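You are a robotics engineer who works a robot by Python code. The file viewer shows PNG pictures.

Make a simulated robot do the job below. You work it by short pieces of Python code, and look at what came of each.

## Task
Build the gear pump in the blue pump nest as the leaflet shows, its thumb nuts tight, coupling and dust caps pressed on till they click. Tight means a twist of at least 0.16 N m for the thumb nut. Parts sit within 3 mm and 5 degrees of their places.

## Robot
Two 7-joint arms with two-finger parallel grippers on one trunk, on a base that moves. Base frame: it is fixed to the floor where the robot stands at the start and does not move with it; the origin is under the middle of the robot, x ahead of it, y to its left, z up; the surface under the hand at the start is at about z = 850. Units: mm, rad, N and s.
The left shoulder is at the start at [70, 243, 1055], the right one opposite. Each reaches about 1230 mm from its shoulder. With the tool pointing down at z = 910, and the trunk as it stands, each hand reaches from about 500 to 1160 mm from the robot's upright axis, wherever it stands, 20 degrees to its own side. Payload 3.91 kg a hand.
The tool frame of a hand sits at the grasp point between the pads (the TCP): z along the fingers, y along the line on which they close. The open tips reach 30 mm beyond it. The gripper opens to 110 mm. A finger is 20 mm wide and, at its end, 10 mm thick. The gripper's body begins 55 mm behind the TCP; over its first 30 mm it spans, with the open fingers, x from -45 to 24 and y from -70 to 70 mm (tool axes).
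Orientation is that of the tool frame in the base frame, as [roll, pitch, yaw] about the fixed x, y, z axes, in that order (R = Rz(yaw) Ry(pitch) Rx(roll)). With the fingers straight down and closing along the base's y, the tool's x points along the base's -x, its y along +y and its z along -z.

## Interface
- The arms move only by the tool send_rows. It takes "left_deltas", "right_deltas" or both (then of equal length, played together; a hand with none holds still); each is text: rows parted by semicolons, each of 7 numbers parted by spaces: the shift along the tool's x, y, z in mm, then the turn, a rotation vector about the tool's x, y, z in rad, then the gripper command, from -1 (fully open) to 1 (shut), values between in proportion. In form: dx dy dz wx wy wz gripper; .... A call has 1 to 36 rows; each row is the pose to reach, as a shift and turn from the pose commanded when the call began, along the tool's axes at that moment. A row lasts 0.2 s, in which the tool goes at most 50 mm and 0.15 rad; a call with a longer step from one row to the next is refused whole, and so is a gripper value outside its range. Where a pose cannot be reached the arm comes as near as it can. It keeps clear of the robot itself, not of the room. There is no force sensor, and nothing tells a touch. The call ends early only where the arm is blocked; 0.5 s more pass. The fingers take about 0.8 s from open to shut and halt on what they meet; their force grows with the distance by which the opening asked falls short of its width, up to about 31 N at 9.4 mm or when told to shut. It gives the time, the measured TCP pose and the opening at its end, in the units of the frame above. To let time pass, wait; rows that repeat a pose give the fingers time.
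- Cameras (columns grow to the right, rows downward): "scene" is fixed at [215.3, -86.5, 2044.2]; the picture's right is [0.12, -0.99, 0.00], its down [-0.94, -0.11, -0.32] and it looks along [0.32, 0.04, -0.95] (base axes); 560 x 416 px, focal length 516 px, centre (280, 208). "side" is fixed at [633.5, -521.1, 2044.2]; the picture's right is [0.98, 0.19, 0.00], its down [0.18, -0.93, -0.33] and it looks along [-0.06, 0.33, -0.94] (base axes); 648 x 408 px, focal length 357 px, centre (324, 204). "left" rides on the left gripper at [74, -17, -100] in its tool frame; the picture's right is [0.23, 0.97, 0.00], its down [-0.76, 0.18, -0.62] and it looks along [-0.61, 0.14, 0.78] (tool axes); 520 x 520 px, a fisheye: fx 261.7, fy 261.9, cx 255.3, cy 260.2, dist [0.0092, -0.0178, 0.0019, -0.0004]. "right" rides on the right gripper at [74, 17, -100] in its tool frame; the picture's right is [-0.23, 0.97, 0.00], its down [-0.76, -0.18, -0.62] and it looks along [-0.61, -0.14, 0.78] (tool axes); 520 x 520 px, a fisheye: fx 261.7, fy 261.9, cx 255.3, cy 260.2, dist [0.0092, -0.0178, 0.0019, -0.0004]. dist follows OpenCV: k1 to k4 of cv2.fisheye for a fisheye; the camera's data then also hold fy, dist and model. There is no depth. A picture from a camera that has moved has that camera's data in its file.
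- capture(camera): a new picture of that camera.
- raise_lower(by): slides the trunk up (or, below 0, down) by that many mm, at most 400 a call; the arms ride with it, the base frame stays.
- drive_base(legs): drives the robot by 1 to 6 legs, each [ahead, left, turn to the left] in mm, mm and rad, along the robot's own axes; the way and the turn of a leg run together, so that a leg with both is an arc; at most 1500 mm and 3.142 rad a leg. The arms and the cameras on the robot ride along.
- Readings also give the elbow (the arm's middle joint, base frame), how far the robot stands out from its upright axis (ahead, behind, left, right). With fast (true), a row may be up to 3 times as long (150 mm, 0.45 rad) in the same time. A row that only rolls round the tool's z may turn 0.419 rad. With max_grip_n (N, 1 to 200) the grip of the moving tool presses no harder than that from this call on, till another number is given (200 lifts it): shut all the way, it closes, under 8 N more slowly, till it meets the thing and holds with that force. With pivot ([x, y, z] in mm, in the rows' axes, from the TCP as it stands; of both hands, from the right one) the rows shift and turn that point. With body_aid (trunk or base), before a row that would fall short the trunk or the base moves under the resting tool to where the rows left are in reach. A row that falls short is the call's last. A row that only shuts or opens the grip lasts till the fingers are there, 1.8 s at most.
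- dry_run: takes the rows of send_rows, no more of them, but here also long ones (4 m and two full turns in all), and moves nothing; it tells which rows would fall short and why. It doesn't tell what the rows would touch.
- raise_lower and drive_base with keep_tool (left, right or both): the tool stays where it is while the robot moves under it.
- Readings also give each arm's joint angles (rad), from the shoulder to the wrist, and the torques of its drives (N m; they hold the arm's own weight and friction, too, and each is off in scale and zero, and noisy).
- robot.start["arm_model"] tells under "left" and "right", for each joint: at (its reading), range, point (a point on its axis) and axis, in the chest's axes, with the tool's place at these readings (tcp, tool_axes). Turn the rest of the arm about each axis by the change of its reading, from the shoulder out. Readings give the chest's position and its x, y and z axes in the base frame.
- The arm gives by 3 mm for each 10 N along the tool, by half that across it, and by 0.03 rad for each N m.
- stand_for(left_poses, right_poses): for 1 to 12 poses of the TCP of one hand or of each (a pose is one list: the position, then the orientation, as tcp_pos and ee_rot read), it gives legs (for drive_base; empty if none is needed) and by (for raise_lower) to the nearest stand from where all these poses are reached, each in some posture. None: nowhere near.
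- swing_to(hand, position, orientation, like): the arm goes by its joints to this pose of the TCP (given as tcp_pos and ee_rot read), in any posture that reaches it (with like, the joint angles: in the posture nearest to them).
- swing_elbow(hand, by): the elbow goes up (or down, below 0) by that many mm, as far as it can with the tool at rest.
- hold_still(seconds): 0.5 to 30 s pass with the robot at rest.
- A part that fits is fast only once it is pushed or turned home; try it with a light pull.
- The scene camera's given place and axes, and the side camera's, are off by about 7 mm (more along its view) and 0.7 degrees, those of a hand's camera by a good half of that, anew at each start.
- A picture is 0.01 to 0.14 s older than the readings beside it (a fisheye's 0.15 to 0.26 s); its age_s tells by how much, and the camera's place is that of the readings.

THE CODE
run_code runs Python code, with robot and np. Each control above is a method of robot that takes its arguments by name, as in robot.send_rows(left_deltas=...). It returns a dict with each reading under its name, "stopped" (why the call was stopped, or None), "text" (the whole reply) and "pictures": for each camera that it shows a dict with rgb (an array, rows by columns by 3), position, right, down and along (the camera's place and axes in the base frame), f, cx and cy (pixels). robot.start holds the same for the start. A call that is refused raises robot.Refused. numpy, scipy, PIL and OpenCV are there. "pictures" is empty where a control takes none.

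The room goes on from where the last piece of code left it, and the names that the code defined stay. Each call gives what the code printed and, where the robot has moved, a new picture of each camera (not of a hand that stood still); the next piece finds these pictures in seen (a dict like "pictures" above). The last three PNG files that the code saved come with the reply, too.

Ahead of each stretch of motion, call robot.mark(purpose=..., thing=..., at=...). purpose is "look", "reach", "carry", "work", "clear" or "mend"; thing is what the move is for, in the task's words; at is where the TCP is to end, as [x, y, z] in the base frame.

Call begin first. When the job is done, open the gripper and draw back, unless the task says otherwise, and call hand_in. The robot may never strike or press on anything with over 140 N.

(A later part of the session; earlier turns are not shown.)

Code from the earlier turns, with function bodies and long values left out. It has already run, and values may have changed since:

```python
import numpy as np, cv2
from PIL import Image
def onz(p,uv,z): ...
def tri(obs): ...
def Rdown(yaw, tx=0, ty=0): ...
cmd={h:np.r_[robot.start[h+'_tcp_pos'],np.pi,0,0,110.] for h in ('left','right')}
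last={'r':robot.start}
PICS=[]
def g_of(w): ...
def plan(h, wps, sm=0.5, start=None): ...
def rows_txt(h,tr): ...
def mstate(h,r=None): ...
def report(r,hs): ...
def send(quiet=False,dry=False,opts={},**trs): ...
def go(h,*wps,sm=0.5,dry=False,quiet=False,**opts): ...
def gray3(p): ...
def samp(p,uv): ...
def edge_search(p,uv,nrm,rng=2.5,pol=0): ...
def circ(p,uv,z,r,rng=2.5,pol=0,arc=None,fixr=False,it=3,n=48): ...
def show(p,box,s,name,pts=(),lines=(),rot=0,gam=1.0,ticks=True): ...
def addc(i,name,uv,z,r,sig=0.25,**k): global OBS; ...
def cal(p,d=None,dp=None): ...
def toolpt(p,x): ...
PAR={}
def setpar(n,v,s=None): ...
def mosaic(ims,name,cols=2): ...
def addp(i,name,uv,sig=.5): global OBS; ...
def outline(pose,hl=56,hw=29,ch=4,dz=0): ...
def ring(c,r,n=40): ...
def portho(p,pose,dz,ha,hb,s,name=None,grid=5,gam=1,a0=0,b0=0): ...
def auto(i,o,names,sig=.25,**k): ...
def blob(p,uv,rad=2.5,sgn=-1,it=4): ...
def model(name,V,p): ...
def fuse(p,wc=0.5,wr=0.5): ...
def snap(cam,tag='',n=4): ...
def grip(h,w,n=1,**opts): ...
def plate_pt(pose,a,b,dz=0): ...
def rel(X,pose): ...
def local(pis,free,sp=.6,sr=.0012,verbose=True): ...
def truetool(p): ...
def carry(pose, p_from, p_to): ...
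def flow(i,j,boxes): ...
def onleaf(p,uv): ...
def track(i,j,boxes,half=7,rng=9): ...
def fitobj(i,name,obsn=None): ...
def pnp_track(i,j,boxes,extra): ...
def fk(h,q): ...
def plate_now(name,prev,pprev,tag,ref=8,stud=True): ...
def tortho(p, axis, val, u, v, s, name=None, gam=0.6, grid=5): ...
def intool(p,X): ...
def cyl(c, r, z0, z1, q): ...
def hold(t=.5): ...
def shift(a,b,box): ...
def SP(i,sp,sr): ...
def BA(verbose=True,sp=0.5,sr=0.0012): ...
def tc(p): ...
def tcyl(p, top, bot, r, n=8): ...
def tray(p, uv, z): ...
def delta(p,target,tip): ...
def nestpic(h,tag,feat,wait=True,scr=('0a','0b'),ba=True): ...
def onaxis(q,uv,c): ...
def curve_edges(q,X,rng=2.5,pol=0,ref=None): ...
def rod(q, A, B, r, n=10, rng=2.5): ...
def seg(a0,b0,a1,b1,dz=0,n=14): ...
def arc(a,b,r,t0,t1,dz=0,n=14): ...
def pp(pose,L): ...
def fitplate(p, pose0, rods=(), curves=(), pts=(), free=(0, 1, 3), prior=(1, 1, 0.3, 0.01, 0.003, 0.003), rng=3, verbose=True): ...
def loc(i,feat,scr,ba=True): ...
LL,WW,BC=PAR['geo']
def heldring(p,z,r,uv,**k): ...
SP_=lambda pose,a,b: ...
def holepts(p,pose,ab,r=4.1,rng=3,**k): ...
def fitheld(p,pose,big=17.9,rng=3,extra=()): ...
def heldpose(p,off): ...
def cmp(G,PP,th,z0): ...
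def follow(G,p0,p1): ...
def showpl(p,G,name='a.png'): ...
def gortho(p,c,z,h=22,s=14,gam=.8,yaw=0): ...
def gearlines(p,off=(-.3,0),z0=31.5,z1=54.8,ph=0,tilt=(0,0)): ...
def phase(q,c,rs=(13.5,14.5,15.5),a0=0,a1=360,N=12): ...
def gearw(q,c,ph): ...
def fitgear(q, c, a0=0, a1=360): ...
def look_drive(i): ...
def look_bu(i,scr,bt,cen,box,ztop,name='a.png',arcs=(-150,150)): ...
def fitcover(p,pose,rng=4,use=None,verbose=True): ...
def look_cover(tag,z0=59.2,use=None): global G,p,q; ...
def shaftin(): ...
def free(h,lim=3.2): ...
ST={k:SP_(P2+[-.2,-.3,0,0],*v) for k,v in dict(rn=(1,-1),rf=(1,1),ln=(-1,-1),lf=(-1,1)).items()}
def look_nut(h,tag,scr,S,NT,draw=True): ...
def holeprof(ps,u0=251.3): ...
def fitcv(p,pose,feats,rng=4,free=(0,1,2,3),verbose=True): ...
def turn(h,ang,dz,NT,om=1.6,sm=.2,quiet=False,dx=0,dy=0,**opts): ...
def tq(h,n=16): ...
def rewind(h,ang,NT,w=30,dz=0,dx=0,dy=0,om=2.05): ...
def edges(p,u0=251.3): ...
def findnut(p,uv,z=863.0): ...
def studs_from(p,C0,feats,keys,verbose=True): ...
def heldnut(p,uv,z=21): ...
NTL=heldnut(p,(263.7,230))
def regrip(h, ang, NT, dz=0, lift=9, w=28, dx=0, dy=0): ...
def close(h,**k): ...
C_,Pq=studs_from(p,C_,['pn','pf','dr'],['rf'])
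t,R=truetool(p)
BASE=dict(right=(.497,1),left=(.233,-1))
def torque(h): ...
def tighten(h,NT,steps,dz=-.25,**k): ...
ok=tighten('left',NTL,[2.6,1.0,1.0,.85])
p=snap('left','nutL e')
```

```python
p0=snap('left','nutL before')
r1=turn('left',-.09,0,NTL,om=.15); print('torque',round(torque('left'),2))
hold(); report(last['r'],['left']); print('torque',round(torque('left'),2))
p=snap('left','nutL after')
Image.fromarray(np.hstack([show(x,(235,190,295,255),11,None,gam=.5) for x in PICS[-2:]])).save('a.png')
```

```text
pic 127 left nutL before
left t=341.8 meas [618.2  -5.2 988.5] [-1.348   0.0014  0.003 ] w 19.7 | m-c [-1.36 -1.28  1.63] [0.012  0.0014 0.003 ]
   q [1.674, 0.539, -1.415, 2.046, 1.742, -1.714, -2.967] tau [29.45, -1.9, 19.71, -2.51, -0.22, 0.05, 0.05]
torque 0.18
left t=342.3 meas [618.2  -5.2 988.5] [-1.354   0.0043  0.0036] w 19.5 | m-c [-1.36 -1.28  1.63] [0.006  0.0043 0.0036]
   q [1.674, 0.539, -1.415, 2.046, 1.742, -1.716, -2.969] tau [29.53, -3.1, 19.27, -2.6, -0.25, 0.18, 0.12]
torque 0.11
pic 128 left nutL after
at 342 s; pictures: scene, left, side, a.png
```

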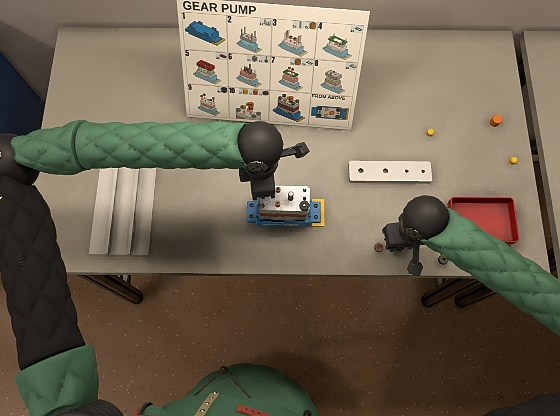

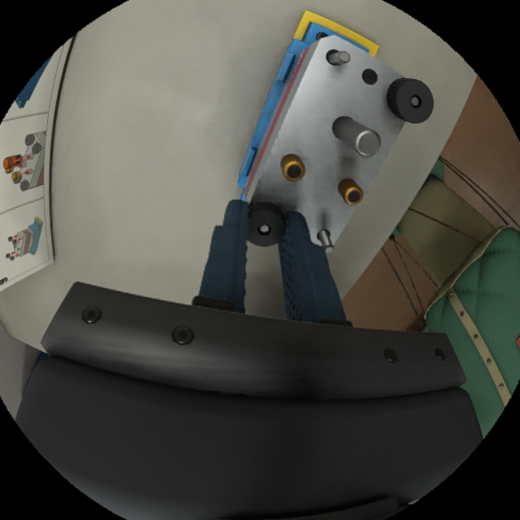

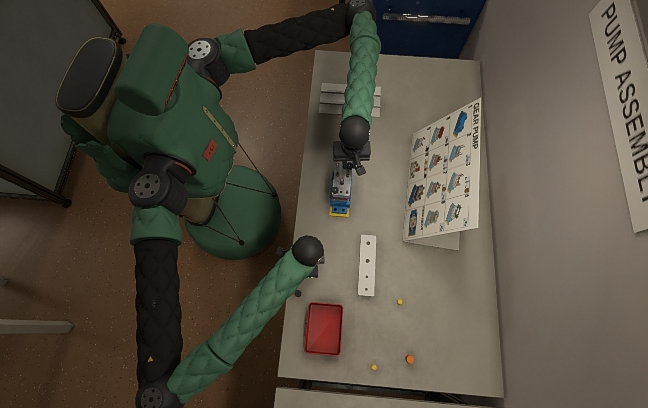

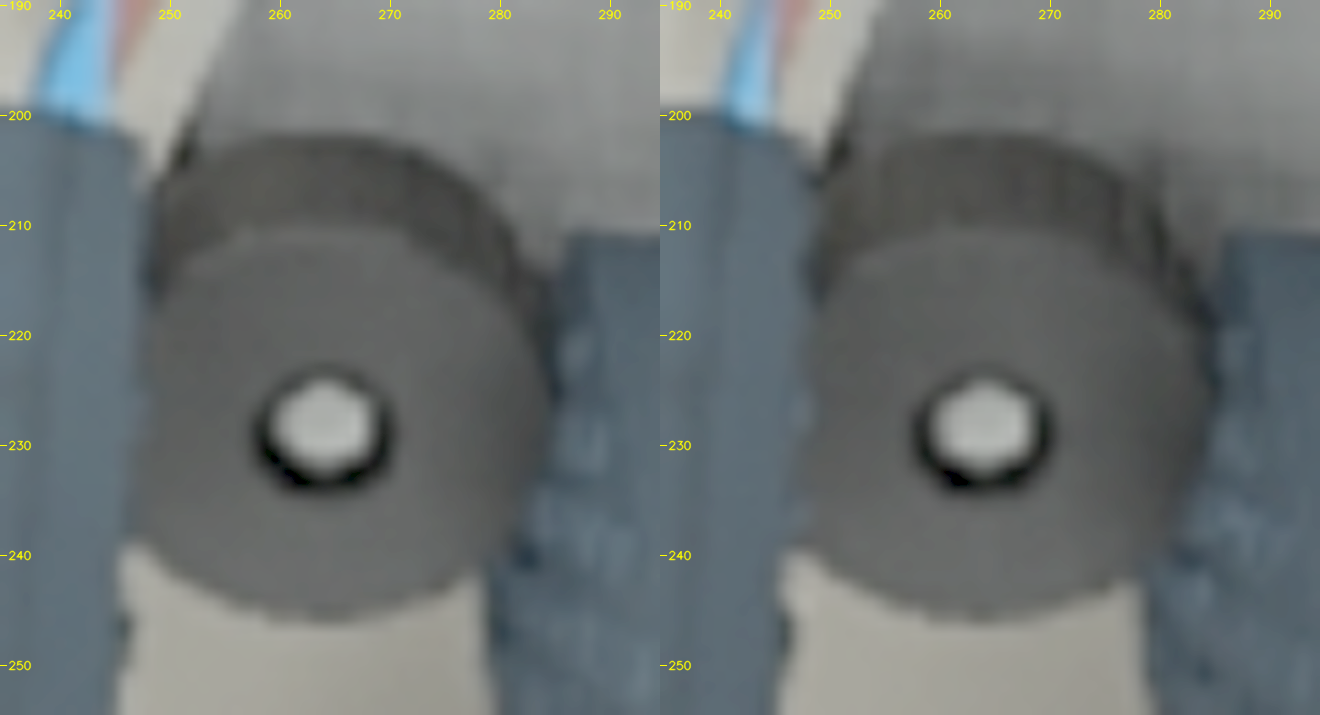

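```python
pr=snap('right','nut2 around'); XR=findnut(pr,(254.3,228.6)); dR=delta(pr,XR,[0,0,21]); print(dR); assert np.abs(dR).max()<3
robot.mark(purpose='clear',thing='second thumb nut',at=[620,300,1030])
l=cmd['left'].copy(); l[6]=28; l[3]+=.05
r=cmd['right'].copy(); r[:3]+=dR; r[5]-=.002; r[6]=28
send(left=np.array([l]),right=np.array([r]),quiet=True)
robot.mark(purpose='reach',thing='third thumb nut',at=list(XR+[0,0,21]))
close('right')
S=ST['rf']; robot.mark(purpose='carry',thing='third thumb nut',at=[S[0],S[1],992])
tL=plan('left',[dict(dz=14,v=60),dict(dz=18,dy=10,dyaw=.1,v=110),dict(p=[620,300,1030],yaw=.5,om=.72)])
tR=plan('right',[dict(t=.5),dict(dz=15,v=60),dict(p=[575,-290,985],dyaw=.3,ty=0),dict(p=[622,-140,1018],yaw=4.15),dict(p=[S[0]+1.8,S[1]-.4,1016],v=100),dict(z=1002.5,v=40)])
send(left=tL,right=tR)
hold(); p=snap('right','nut2 over stud')
show(p,(150,90,400,320),5,'a.png',gam=.7)
```

```text
pic 129 right nut2 around
[ 552.01 -332.62  863.  ] 3.37 [ 551.39 -332.73  863.  ] 11.18 0.06 in tool [-1.04  0.86 21.52]
[ 0.79044954  1.09778074 -0.52478762]
right t=343.6 meas [ 550.4 -333.3  882.7] [ 3.3932  0.0011 -0.0028] w 19.9 | m-c [-3.83 -1.08  1.57] [ 0.0016  0.0011 -0.0008]
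   q [1.667, 1.271, -1.609, 2.33, -1.524, 1.587, -2.334] tau [22.51, -3.54, 15.23, -2.33, -0.45, -0.09, 0.62]
left t=348.2 meas [ 618.2  300.3 1032.2] [ 0.5    -0.0044 -0.0036] w 28.6 | m-c [-1.8  0.3  2.2] [-0.     -0.0044 -0.0036]
   q [1.803, 1.101, -1.466, 2.135, 1.819, -1.768, -1.58] tau [22.3, -7.25, 19.08, -4.53, -0.02, -0.13, 0.21]
right t=348.2 meas [ 625.   -97.3 1004.5] [ 4.1472 -0.0009 -0.0013] w 19.9 | m-c [-3.2 -0.3  2. ] [-0.0028 -0.0009 -0.0013]
   q [1.784, 0.737, -1.506, 2.1, -1.339, 1.667, -2.768] tau [37.21, -2.87, 16.02, -5.16, -0.46, 0.02, 0.56]
pic 130 right nut2 over stud
at 349 s; pictures: scene, right, left, side, a.png
```

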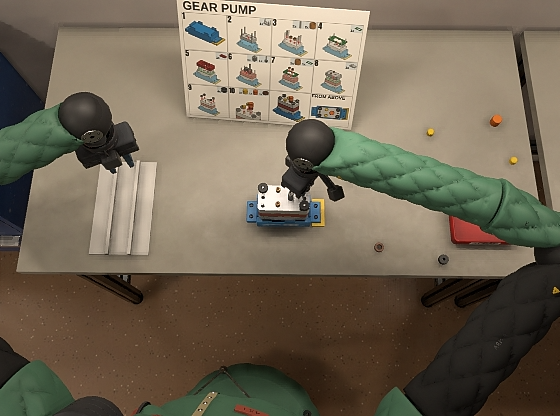

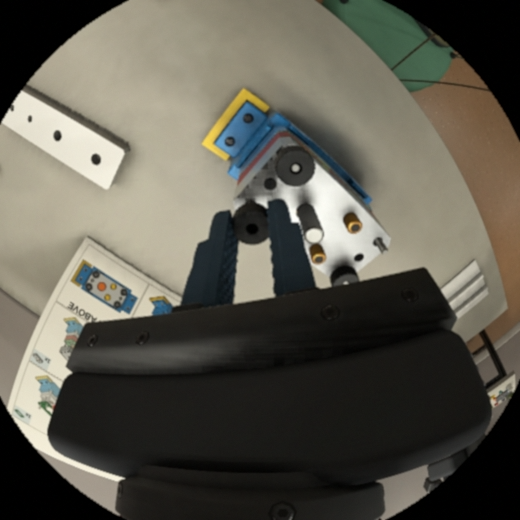

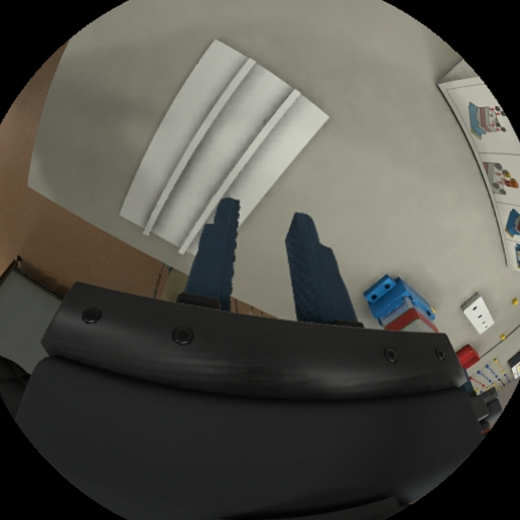

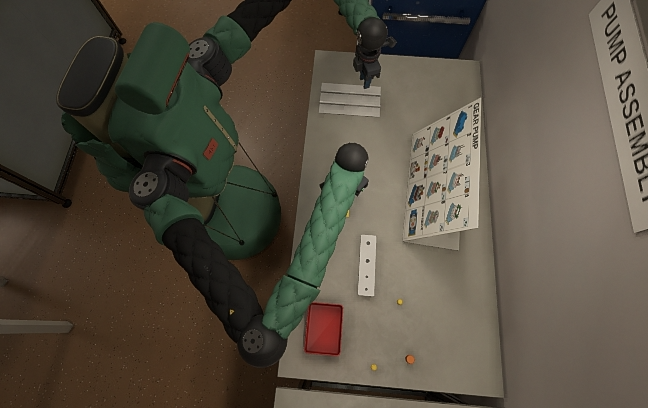

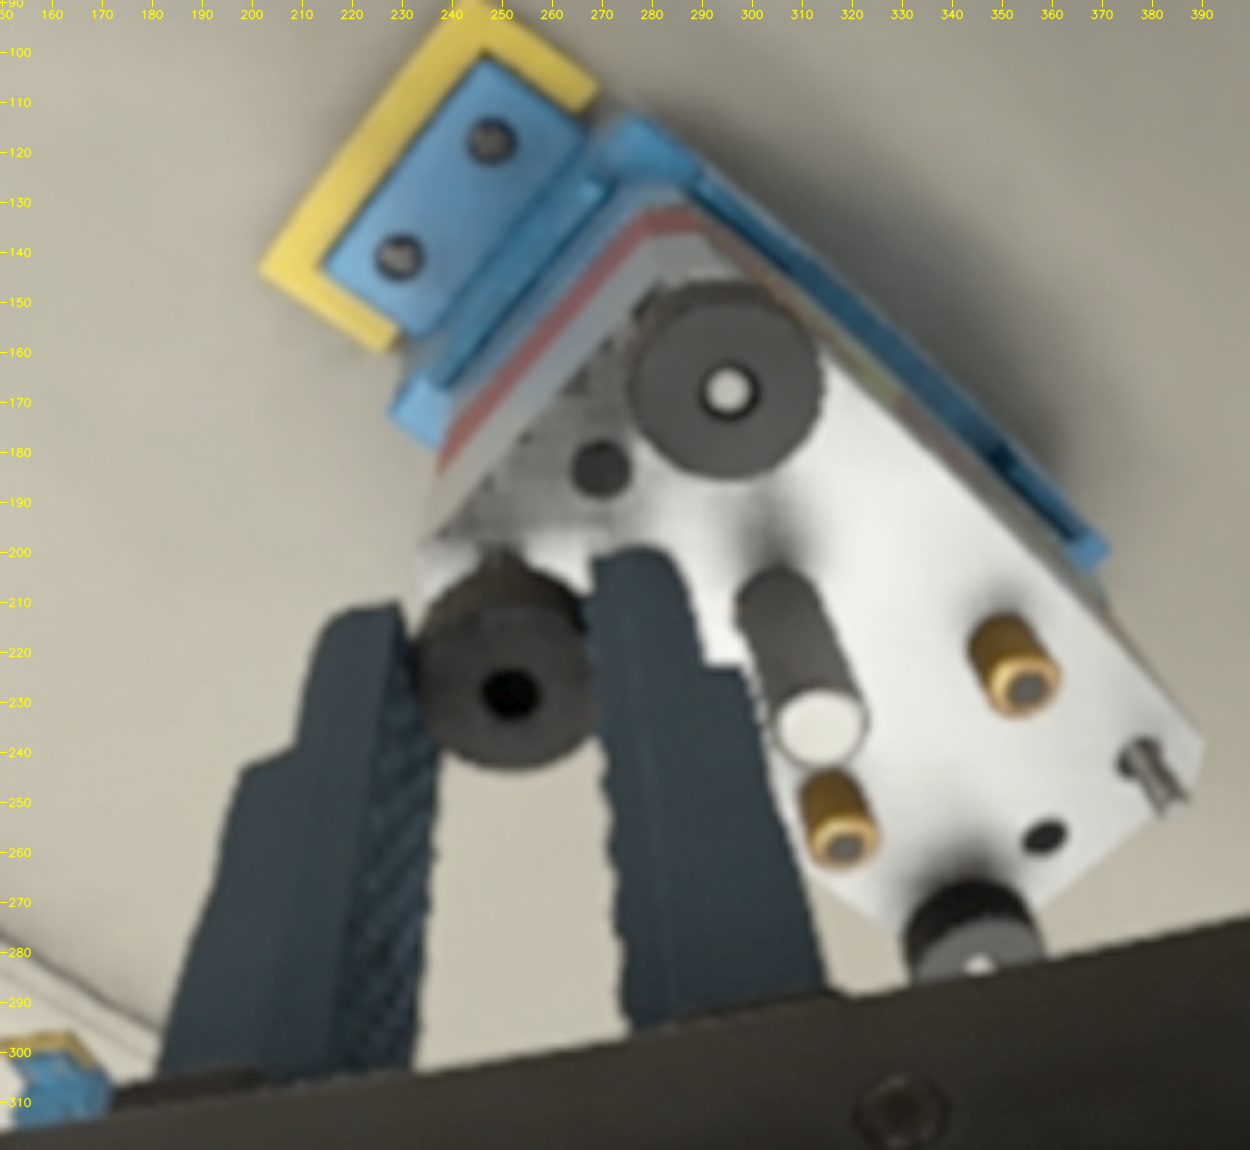

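```python
p=PICS[130]; loc(130,{},['1a','1b'],ba=False)
C_,Pq=studs_from(p,np.r_[603.3,-53,953.4,.1,0,0],['pn','pf','dl','dr'],['rn'])
S=plate_pt(C_,LL-.48,WW-.77,13.2); NT=heldnut(p,(251.8,228.2)); d=delta(p,S,NT+[0,0,13.5]); print(S,NT,d)
```

```text
true-cmd [-2.87  0.    2.56] [-0.0011 -0.001  -0.002 ]
pose [603.508 -53.409 954.494   0.088   0.      0.   ] +- [0.105 0.195 0.354 0.002] [[0.16, -0.31], [0.02, -0.09], [-0.13, 0.8], [-0.03, 0.09]]
rn rel cover [-0.57 -0.5 ] 2.12 0.03
pose [603.193 -52.964 954.494   0.083   0.      0.   ] +- [0.619 0.233 0.013] [[-0.01, -0.0]]
hole [-0.53 -0.23 21.  ] 3.38 rim [ 0.05 -0.18 21.  ]
[626.15496692 -97.07632648 967.69426557] [-0.24056667 -0.16223341 21.        ] [ 0.4906359  -0.15898222 -2.8612418 ]
at 349 s; pictures: none, as the robot has not moved
```

```python
C2=fitcv(p,np.r_[603.3,-53,953.6,.1,0,0],['pn','pf','dr'],free=(0,1,3)); S2=plate_pt(C2,LL-.48,WW-.77,13.2); d2=delta(p,S2,NT+[0,0,13.5]); print(S2,d2)
d=(d+d2)/2; print(d); assert np.abs(d[:2]).max()<1.5
go('right',dict(dx=d[0],dy=d[1],dz=-.6,t=.2),dict(dz=d[2]+.6-4.5,v=10),sm=.2)
if free('right',4.2): go('right',dict(dz=-5,v=12),sm=.2)
hold(); report(last['r'],['right']); p=snap('right','nut2 on thread'); loc(len(PICS)-1,{},['1a','1b'],ba=False)
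t,R=truetool(p); print('nut top',np.round(t+R@NT,2)); holeprof([p])
show(p,(225,190,285,255),10,'a.png',gam=.5)
```

```text
pose [603.81  -52.792 953.6     0.085   0.      0.   ] +- [0.114 0.128 0.005] [[-0.07, -0.12], [-0.13, -0.15], [0.39, 0.37]]
[626.32050968 -96.53044507 966.8       ] [ 0.65617867  0.3868992  -3.75550737]
[ 0.57340729  0.11395849 -3.30837458]
right t=350.2 meas [627.1 -96.  995.8] [ 4.1472  0.0008 -0.0024] w 19.8 | m-c [-1.67  0.89  1.11] [-0.0028  0.0008 -0.0024]
   q [1.773, 0.738, -1.51, 2.103, -1.351, 1.66, -2.768] tau [36.58, -2.4, 15.77, -4.31, -0.26, 0.22, 0.6]
right t=351.1 meas [626.8 -96.1 992.2] [ 4.1472 -0.0009 -0.0013] w 19.8 | m-c [-1.97  0.79  2.51] [-0.0028 -0.0009 -0.0013]
   q [1.768, 0.738, -1.513, 2.105, -1.358, 1.658, -2.768] tau [36.83, -2.4, 16.66, -4.03, -0.32, 0.09, 0.46]
right t=351.6 meas [626.8 -96.1 992.2] [ 4.1472 -0.0009 -0.0013] w 19.8 | m-c [-1.97  0.79  2.51] [-0.0028 -0.0009 -0.0013]
   q [1.768, 0.738, -1.513, 2.105, -1.358, 1.658, -2.768] tau [36.84, -1.68, 16.08, -4.24, -0.35, 0.1, 0.57]
pic 131 right nut2 on thread
true-cmd [-2.01  0.24  2.99] [-0.0021 -0.0009 -0.0008]
nut top [627.05 -96.55 971.68]
nut2 on thread edge 223.37 [31 31 31 29 21  7  1  0  1  1  1  1  0  2  6]
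at 352 s; pictures: scene, right, side, a.png
```

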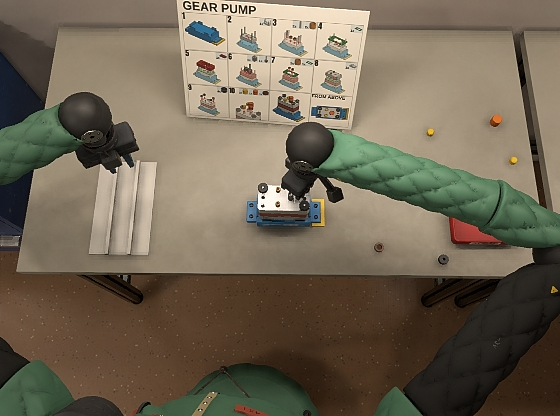

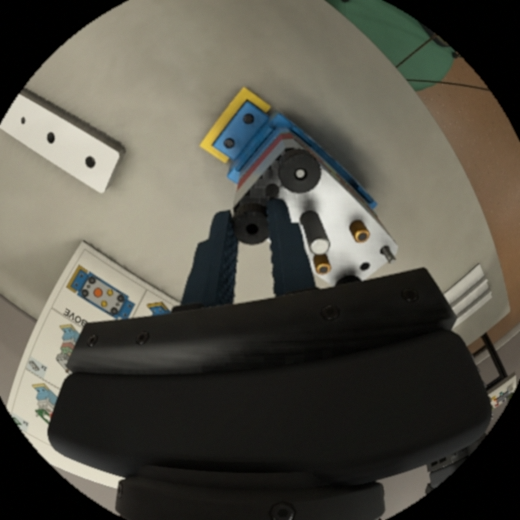

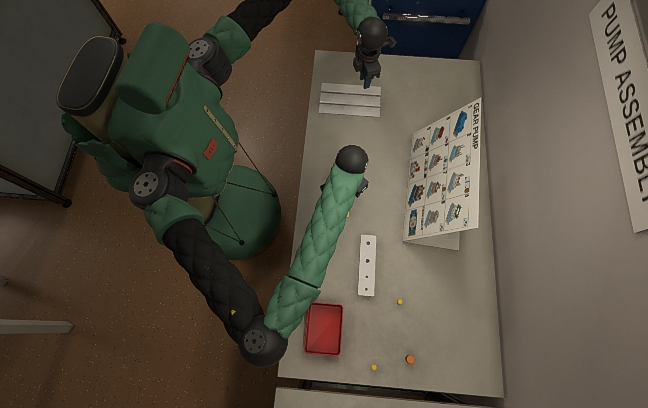

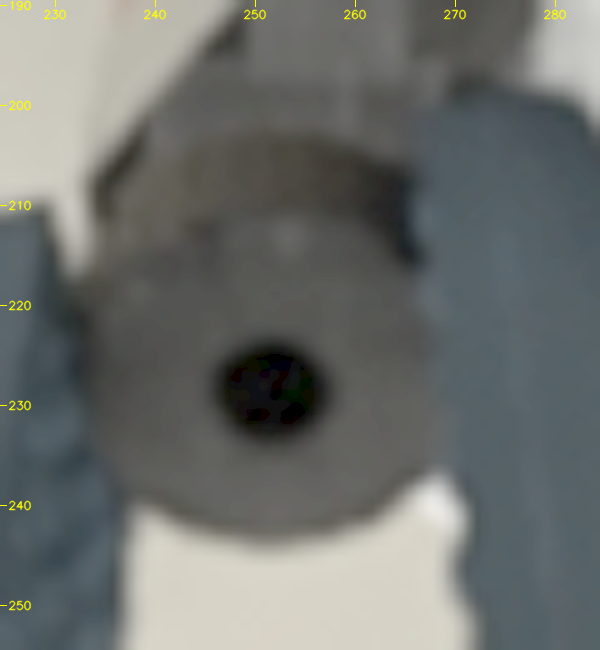

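```python
robot.mark(purpose='work',thing='third thumb nut',at=[S[0],S[1],990])
t1=plan('right',[dict(dz=-1.3,dyaw=-.1,t=.2)],sm=0); t2=plan('right',[dict(dyaw=-5.45,dz=-1.5,dy=.4,om=1.6)],sm=.2,start=t1[-1]); T=np.vstack([t1,t2])
o0=Rdown(*cmd['right'][3:6])@np.r_[NT[:2],0]
for r in T: r[:3]+=o0-Rdown(*r[3:6])@np.r_[NT[:2],0]
send(right=T); hold(); report(last['r'],['right']); p=snap('right','nut2 a'); loc(len(PICS)-1,{},['1a','1b'],ba=False)
t,R=truetool(p); print('nut top',np.round(t+R@NT,2)); print(np.round(edges(p),2))
show(p,(165,110,335,290),6,'a.png',gam=.5)
```

```text
right t=356.0 meas [627.1 -95.5 990.3] [-1.401   0.0012  0.0049] w 19.8 | m-c [-1.82  1.13  3.41] [-0.001   0.0012  0.0049]
   q [2.161, 0.684, -1.977, 2.101, -1.185, 1.342, 2.681] tau [32.02, -6.69, 11.28, -7.06, -0.75, 0.06, 0.27]
right t=356.5 meas [627.  -95.5 990.3] [-1.403   0.0002  0.0047] w 19.8 | m-c [-1.92  1.13  3.41] [-0.003   0.0002  0.0047]
   q [2.161, 0.684, -1.977, 2.101, -1.185, 1.342, 2.683] tau [31.27, -5.85, 12.05, -7.36, -0.55, 0.01, 0.52]
pic 132 right nut2 a
true-cmd [-1.94  0.05  4.13] [-0.0025  0.0013  0.0042]
nut top [627.01 -96.29 970.02]
[245.  227.4 -17.6]
at 356 s; pictures: scene, right, side, a.png
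```

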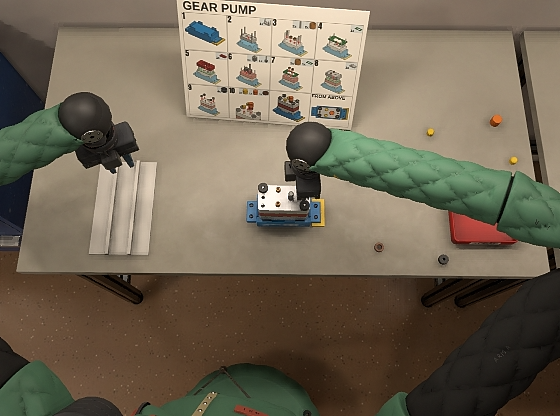

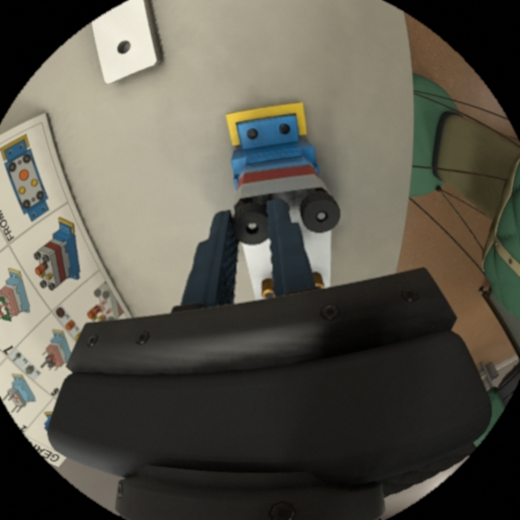

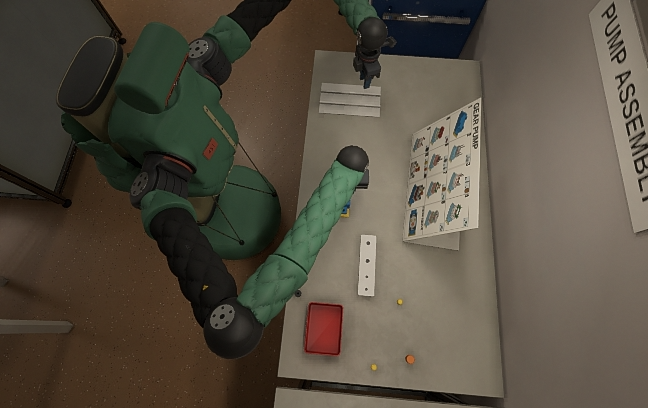

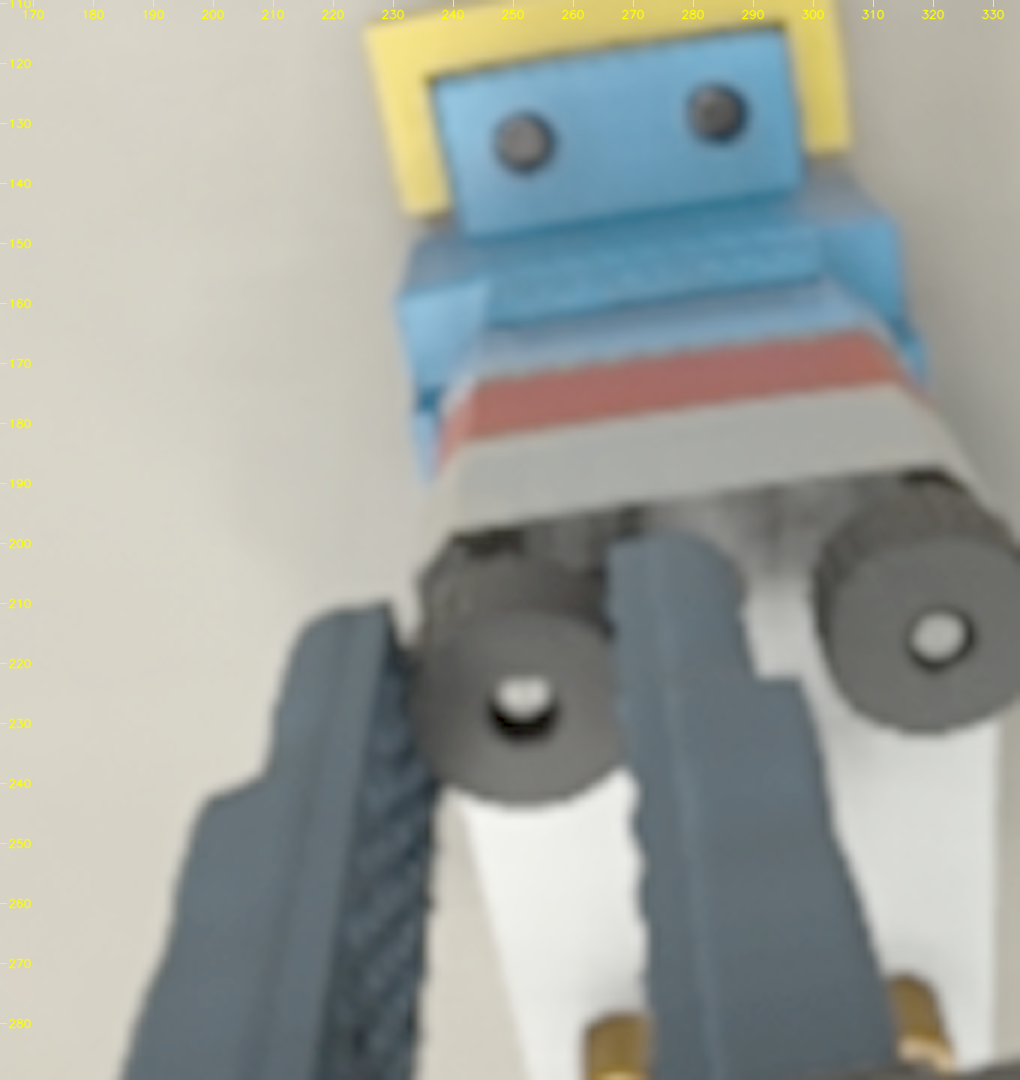

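```python
for k in range(3):
    send(right=regrip('right',5.55 if k==0 else 5.6,NT,dz=1.5 if k==0 else .5,lift=11,dy=-.4),quiet=True)
    r0=close('right',quiet=True)
    r1=turn('right',-5.6,-1.3,NT,dy=.4); print('opening',r0['right_grip_width'],r1['right_grip_width'])
    if r1['stopped'] or torque('right')>.2 or abs(r1['right_grip_width']-r0['right_grip_width'])>.6: break
p=snap('right','nut2 d'); print(np.round(edges(p),2))
show(p,(225,190,285,255),10,'a.png',gam=.5)
```

```text
right t=365.6 meas [626.1 -96.1 990.7] [-1.455  -0.0017 -0.0028] w 19.4 | m-c [-2.81  0.53  3.61] [-0.005  -0.0017 -0.0028]
   q [2.147, 0.691, -1.957, 2.103, -1.201, 1.358, 2.744] tau [31.24, -8.56, 13.13, -6.02, 0.3, -0.44, 0.47]
opening 19.4 19.4
right t=374.9 meas [627.7 -95.6 989.1] [-1.456  -0.0044 -0.0051] w 19.5 | m-c [-1.21  1.03  2.81] [-0.006  -0.0044 -0.0051]
   q [2.114, 0.698, -1.918, 2.105, -1.22, 1.386, 2.758] tau [32.89, -7.6, 13.79, -5.82, 0.32, -0.24, 0.43]
opening 20.2 19.5
pic 133 right nut2 d
[245.3 229.5 -15.8]
at 375 s; pictures: scene, right, side, a.png
```

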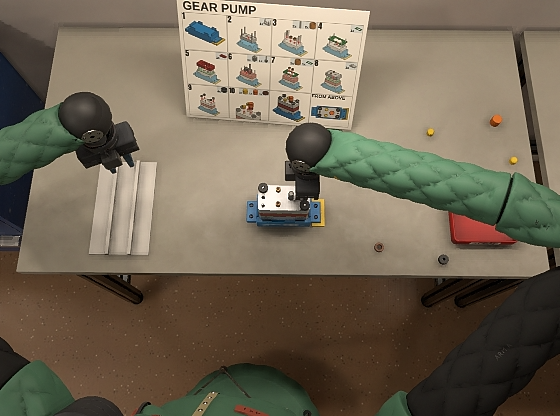

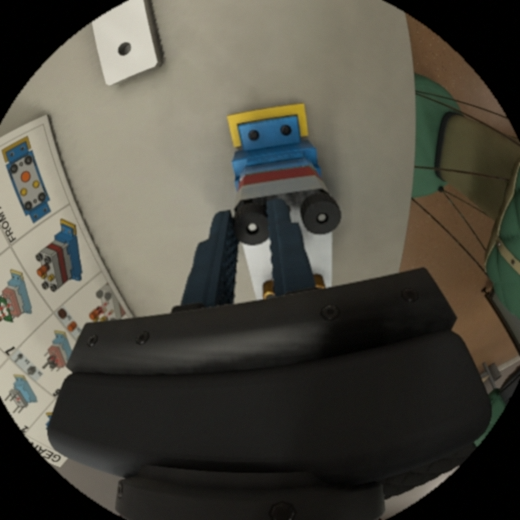

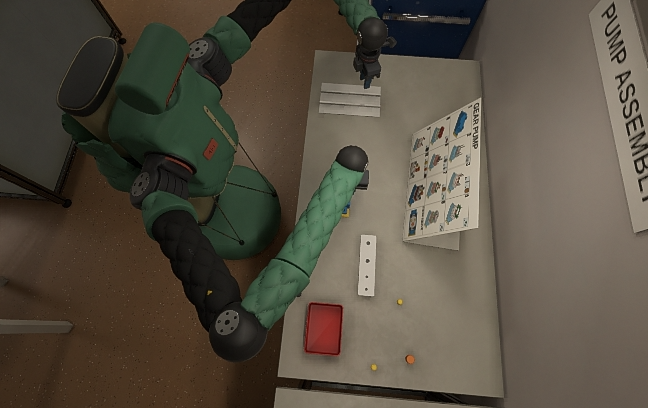

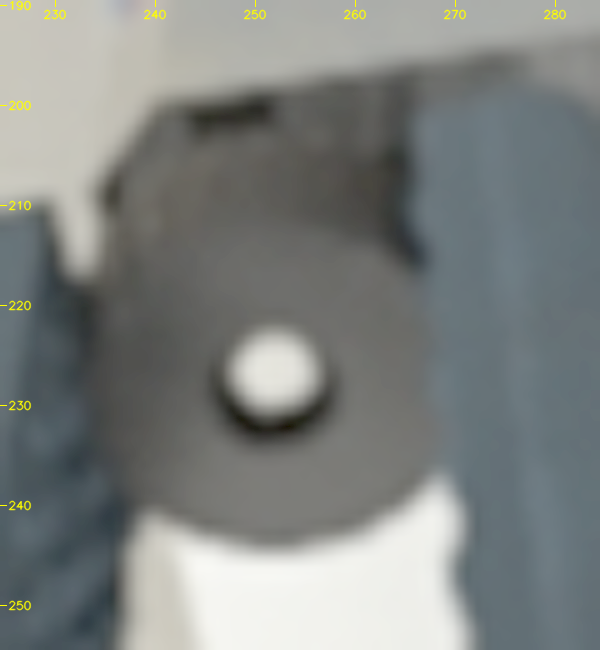

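```python
def tighten(h,NT,steps,dz=-.25,**k):
    tot=0; wmin=last['r'][h+'_grip_width']
    for a in steps:
        r1=turn(h,-a,dz*a/1.5,NT,quiet=True,**k); tot+=a; lag=mstate(h)[3]-cmd[h][3]; w=r1[h+'_grip_width']; wmin=min(w,wmin)
        print('turned %.2f torque %.2f lag %.4f w %.1f j7 %.2f'%(tot,torque(h),lag,w,r1[h+'_joint angles'][6]))
        if r1['stopped']: break
        if torque(h)>.15 or lag>.009 or w>wmin+.45:
            hold(); report(last['r'],[h]); print('at rest',round(torque(h),2))
            if torque(h)>.2 or w>wmin+.45: return True
    return False
send(right=regrip('right',5.6,NT,dz=.6,lift=11,dy=-.4),quiet=True); r0=close('right',quiet=True)
r1=turn('right',-5.6,-1.3,NT,dy=.4); print('opening',r0['right_grip_width'],r1['right_grip_width']); p=snap('right','nut2 e'); print(np.round(edges(p),2))
if torque('right')<.15 and r1['right_grip_width']<r0['right_grip_width']+.45:
    send(right=regrip('right',5.6,NT,dz=1.0,lift=11,dy=-.4),quiet=True); r0=close('right',quiet=True); print(r0['right_grip_width'])
    print(tighten('right',NT,[2.2,.9,.9,.9,.7]))
    p=snap('right','nut2 f'); print(np.round(edges(p),2))
show(p,(225,190,285,255),10,'a.png',gam=.5)
```

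```text
right t=384.1 meas [627.2 -96.4 987.8] [-1.45   -0.0037  0.0052] w 19.7 | m-c [-1.71  0.23  2.21] [-0.     -0.0037  0.0052]
   q [2.075, 0.707, -1.88, 2.101, -1.229, 1.412, 2.758] tau [35.22, -7.0, 14.42, -5.81, 0.11, 0.47, 0.39]
opening 20.1 19.7
pic 134 right nut2 e
[245.7 230.8 -14.9]
20.2
turned 2.20 torque 0.06 lag -0.0040 w 20.0 j7 -0.58
turned 3.10 torque 0.02 lag -0.0010 w 19.7 j7 0.31
turned 4.00 torque 0.54 lag 0.0190 w 19.7 j7 1.18
right t=393.9 meas [627.  -96.8 988.6] [ 0.165  -0.0014  0.0048] w 19.7 | m-c [-2.3   0.09  2.68] [ 0.015  -0.0014  0.0048]
   q [1.923, 0.731, -1.703, 2.101, -1.297, 1.529, 1.183] tau [36.25, -4.42, 15.07, -6.31, -0.5, 0.15, 0.76]
at rest 0.26
True
pic 135 right nut2 f
[246.1 230.9 -15.2]
at 394 s; pictures: scene, right, side, a.png
```

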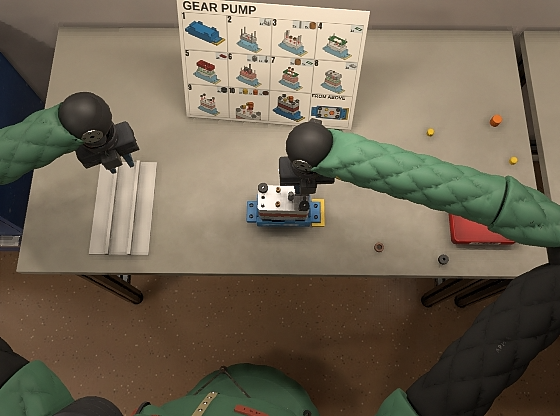

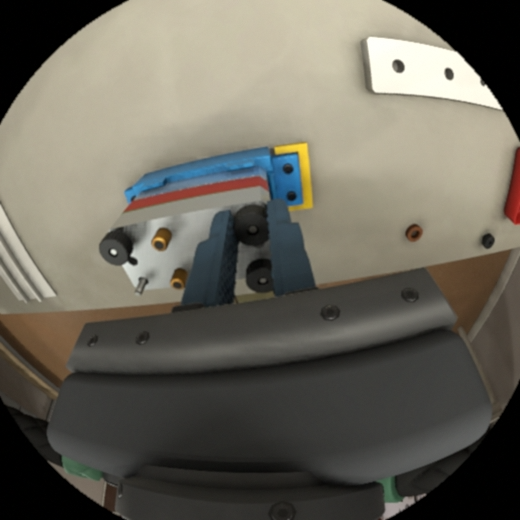

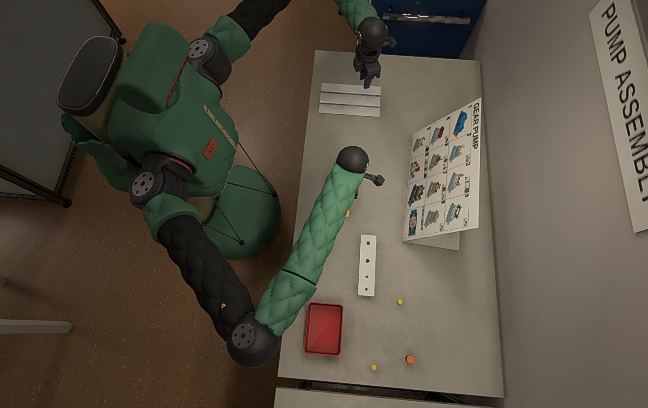

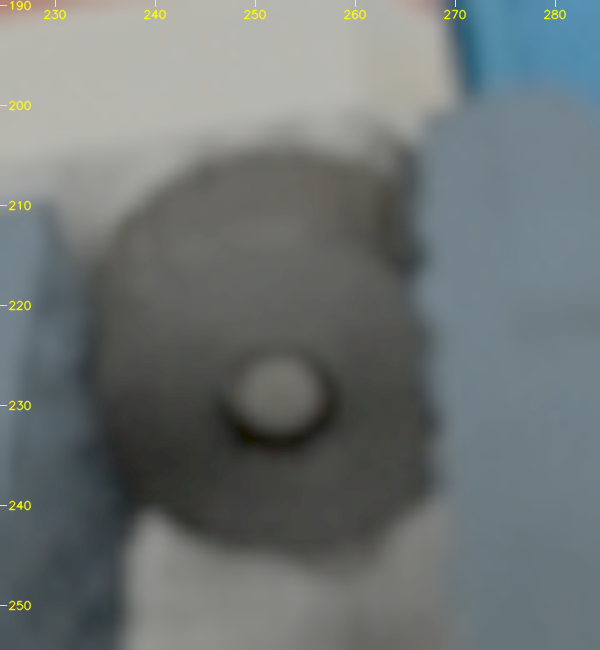

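```python
ps=snap('scene'); qs=cal(ps); pd=snap('side'); qd=cal(pd)
print('tray',tri([(qs,np.array([450.,243.])),(qd,np.array([307.5,304.]))]), onz(qs,np.array([450.,243.]),875), 'nut',onz(qs,np.array([443.5,259.]),863))
p=PICS[122]; c=circ(cal(p),(83,200),863,3.2,pol=1,rng=3); print(c['c'])
N3=PAR['nut3']
robot.mark(purpose='clear',thing='third thumb nut',at=[627,-100,1020])
r=cmd['right'].copy(); r[6]=28; send(right=np.array([r]),quiet=True)
robot.mark(purpose='reach',thing='last thumb nut',at=[N3[0],N3[1],884])
go('right',dict(dz=14,v=60),dict(dz=18,dy=-10,dyaw=.1,v=110),dict(p=[N3[0]+2.2,N3[1]+.5,955],yaw=np.pi-.15,w=34,om=.72),dict(z=910,dyaw=.2,v=90))
hold(); p=snap('right','nut3 hover'); show(p,(150,130,360,320),5,'a.png',gam=.6)
```

```text
pic 136 scene 
pic 137 side 
tray (array([ 570.85752405, -457.51400106,  847.57599507]), [array([1.3, 1.4]), array([ 1.1, -0.8])]) [ 565.62721966 -445.99395231  875.        ] nut [ 529.08247192 -435.1900476   863.        ]
[ 530.91917938 -436.09756737  863.        ]
right t=400.8 meas [ 531.5 -434.2  913.2] [3.1912 0.0034 0.0042] w 33.4 | m-c [-0.74  0.18  3.2 ] [-0.0004  0.0034  0.0042]
   q [1.707, 1.468, -1.581, 2.297, -1.478, 1.651, -2.36] tau [17.05, -3.63, 14.85, -2.41, -0.48, 0.08, 0.52]
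pic 138 right nut3 hover
at 401 s; pictures: scene, right, side, a.png
```

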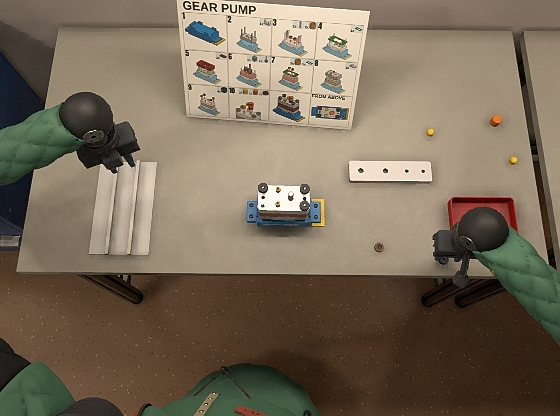

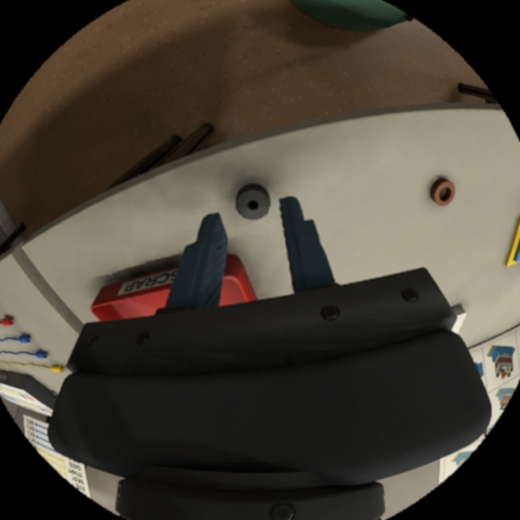

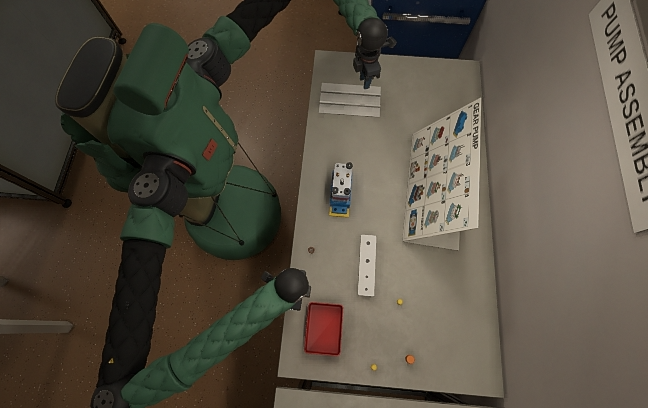

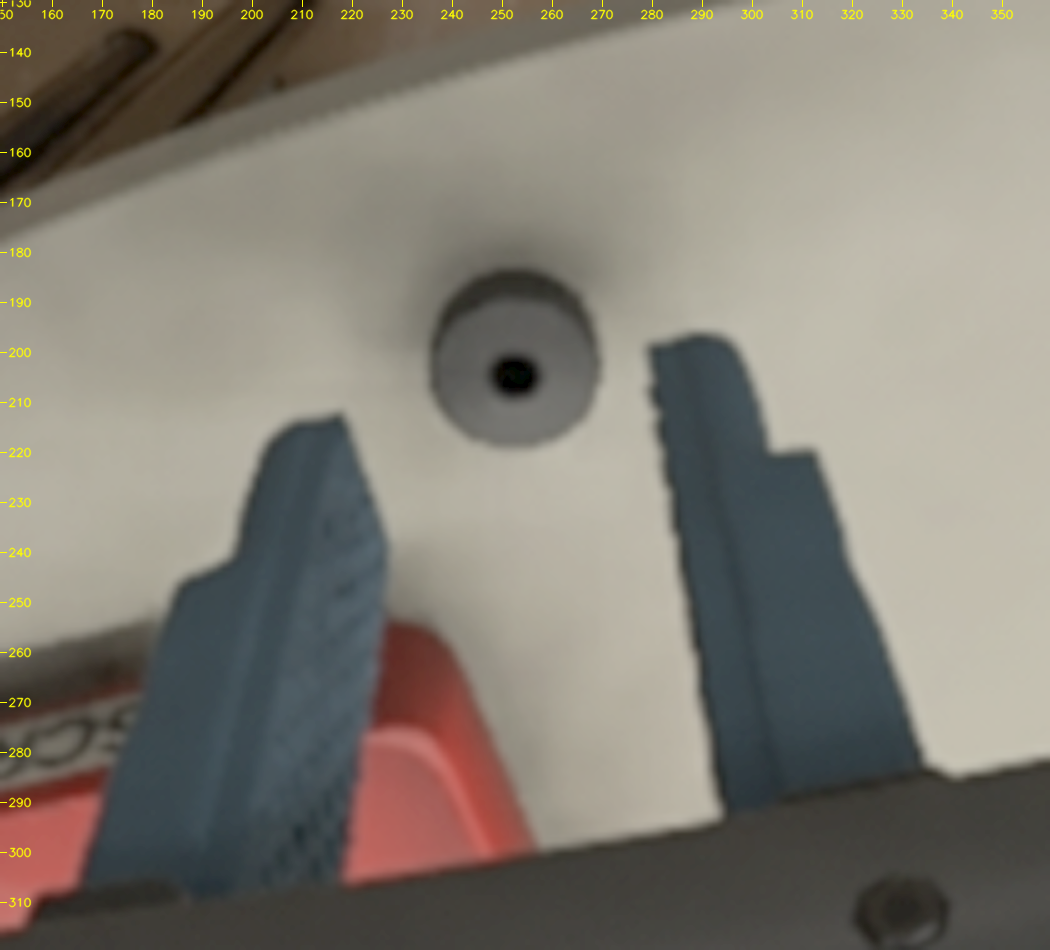

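```python
XR=findnut(p,(252.7,204.6)); dR=delta(p,XR,[0,0,21]); print(dR); assert np.abs(dR[:2]).max()<3
t=plan('right',[dict(dx=dR[0]+.3,dy=dR[1],dz=-10,dty=-.002,v=50),dict(dz=dR[2]+10,v=40)],sm=.3); t[-1,6]=29
t=np.vstack([t]+[np.r_[t[-1,:6],0]]*2); send(right=t)
S=ST['ln']; robot.mark(purpose='carry',thing='last thumb nut',at=[S[0],S[1],992])
go('right',dict(dz=15,v=60),dict(p=[535,-380,985],dyaw=.25,ty=0),dict(p=[560,-140,1032],yaw=4.0),dict(p=[S[0]+1.8,S[1]-20,1030],yaw=4.2,v=170),dict(p=[S[0]+1.8,S[1]-.4,1020],v=70),dict(z=1002.5,v=40))
hold(); p=snap('right','nut3 over stud')
show(p,(110,40,370,270),5,'a.png',gam=.7)
```

```text
[ 531.54 -434.54  863.  ] 3.21 [ 531.14 -434.51  863.  ] 11.15 0.05 in tool [-0.01  0.12 49.83]
[ -0.1140998    0.20968075 -28.82877556]
right t=403.3 meas [ 530.6 -434.   884.2] [ 3.1912 -0.0024 -0.0031] w 20.6 | m-c [-1.82  0.17  3.03] [-0.0004 -0.0024 -0.0011]
   q [1.676, 1.473, -1.621, 2.306, -1.536, 1.6, -2.358] tau [16.26, -3.43, 14.76, -1.8, -0.3, 0.04, 0.45]
right t=408.3 meas [ 578.4   -8.1 1004.2] [4.1992 0.0024 0.0062] w 20.6 | m-c [-2.   0.5  1.7] [-0.0008  0.0024  0.0062]
   q [1.805, 0.581, -1.511, 2.133, -1.309, 1.62, -2.635] tau [37.22, -2.42, 16.82, -4.75, -0.28, 0.04, 0.53]
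pic 139 right nut3 over stud
at 409 s; pictures: scene, right, side, a.png
```

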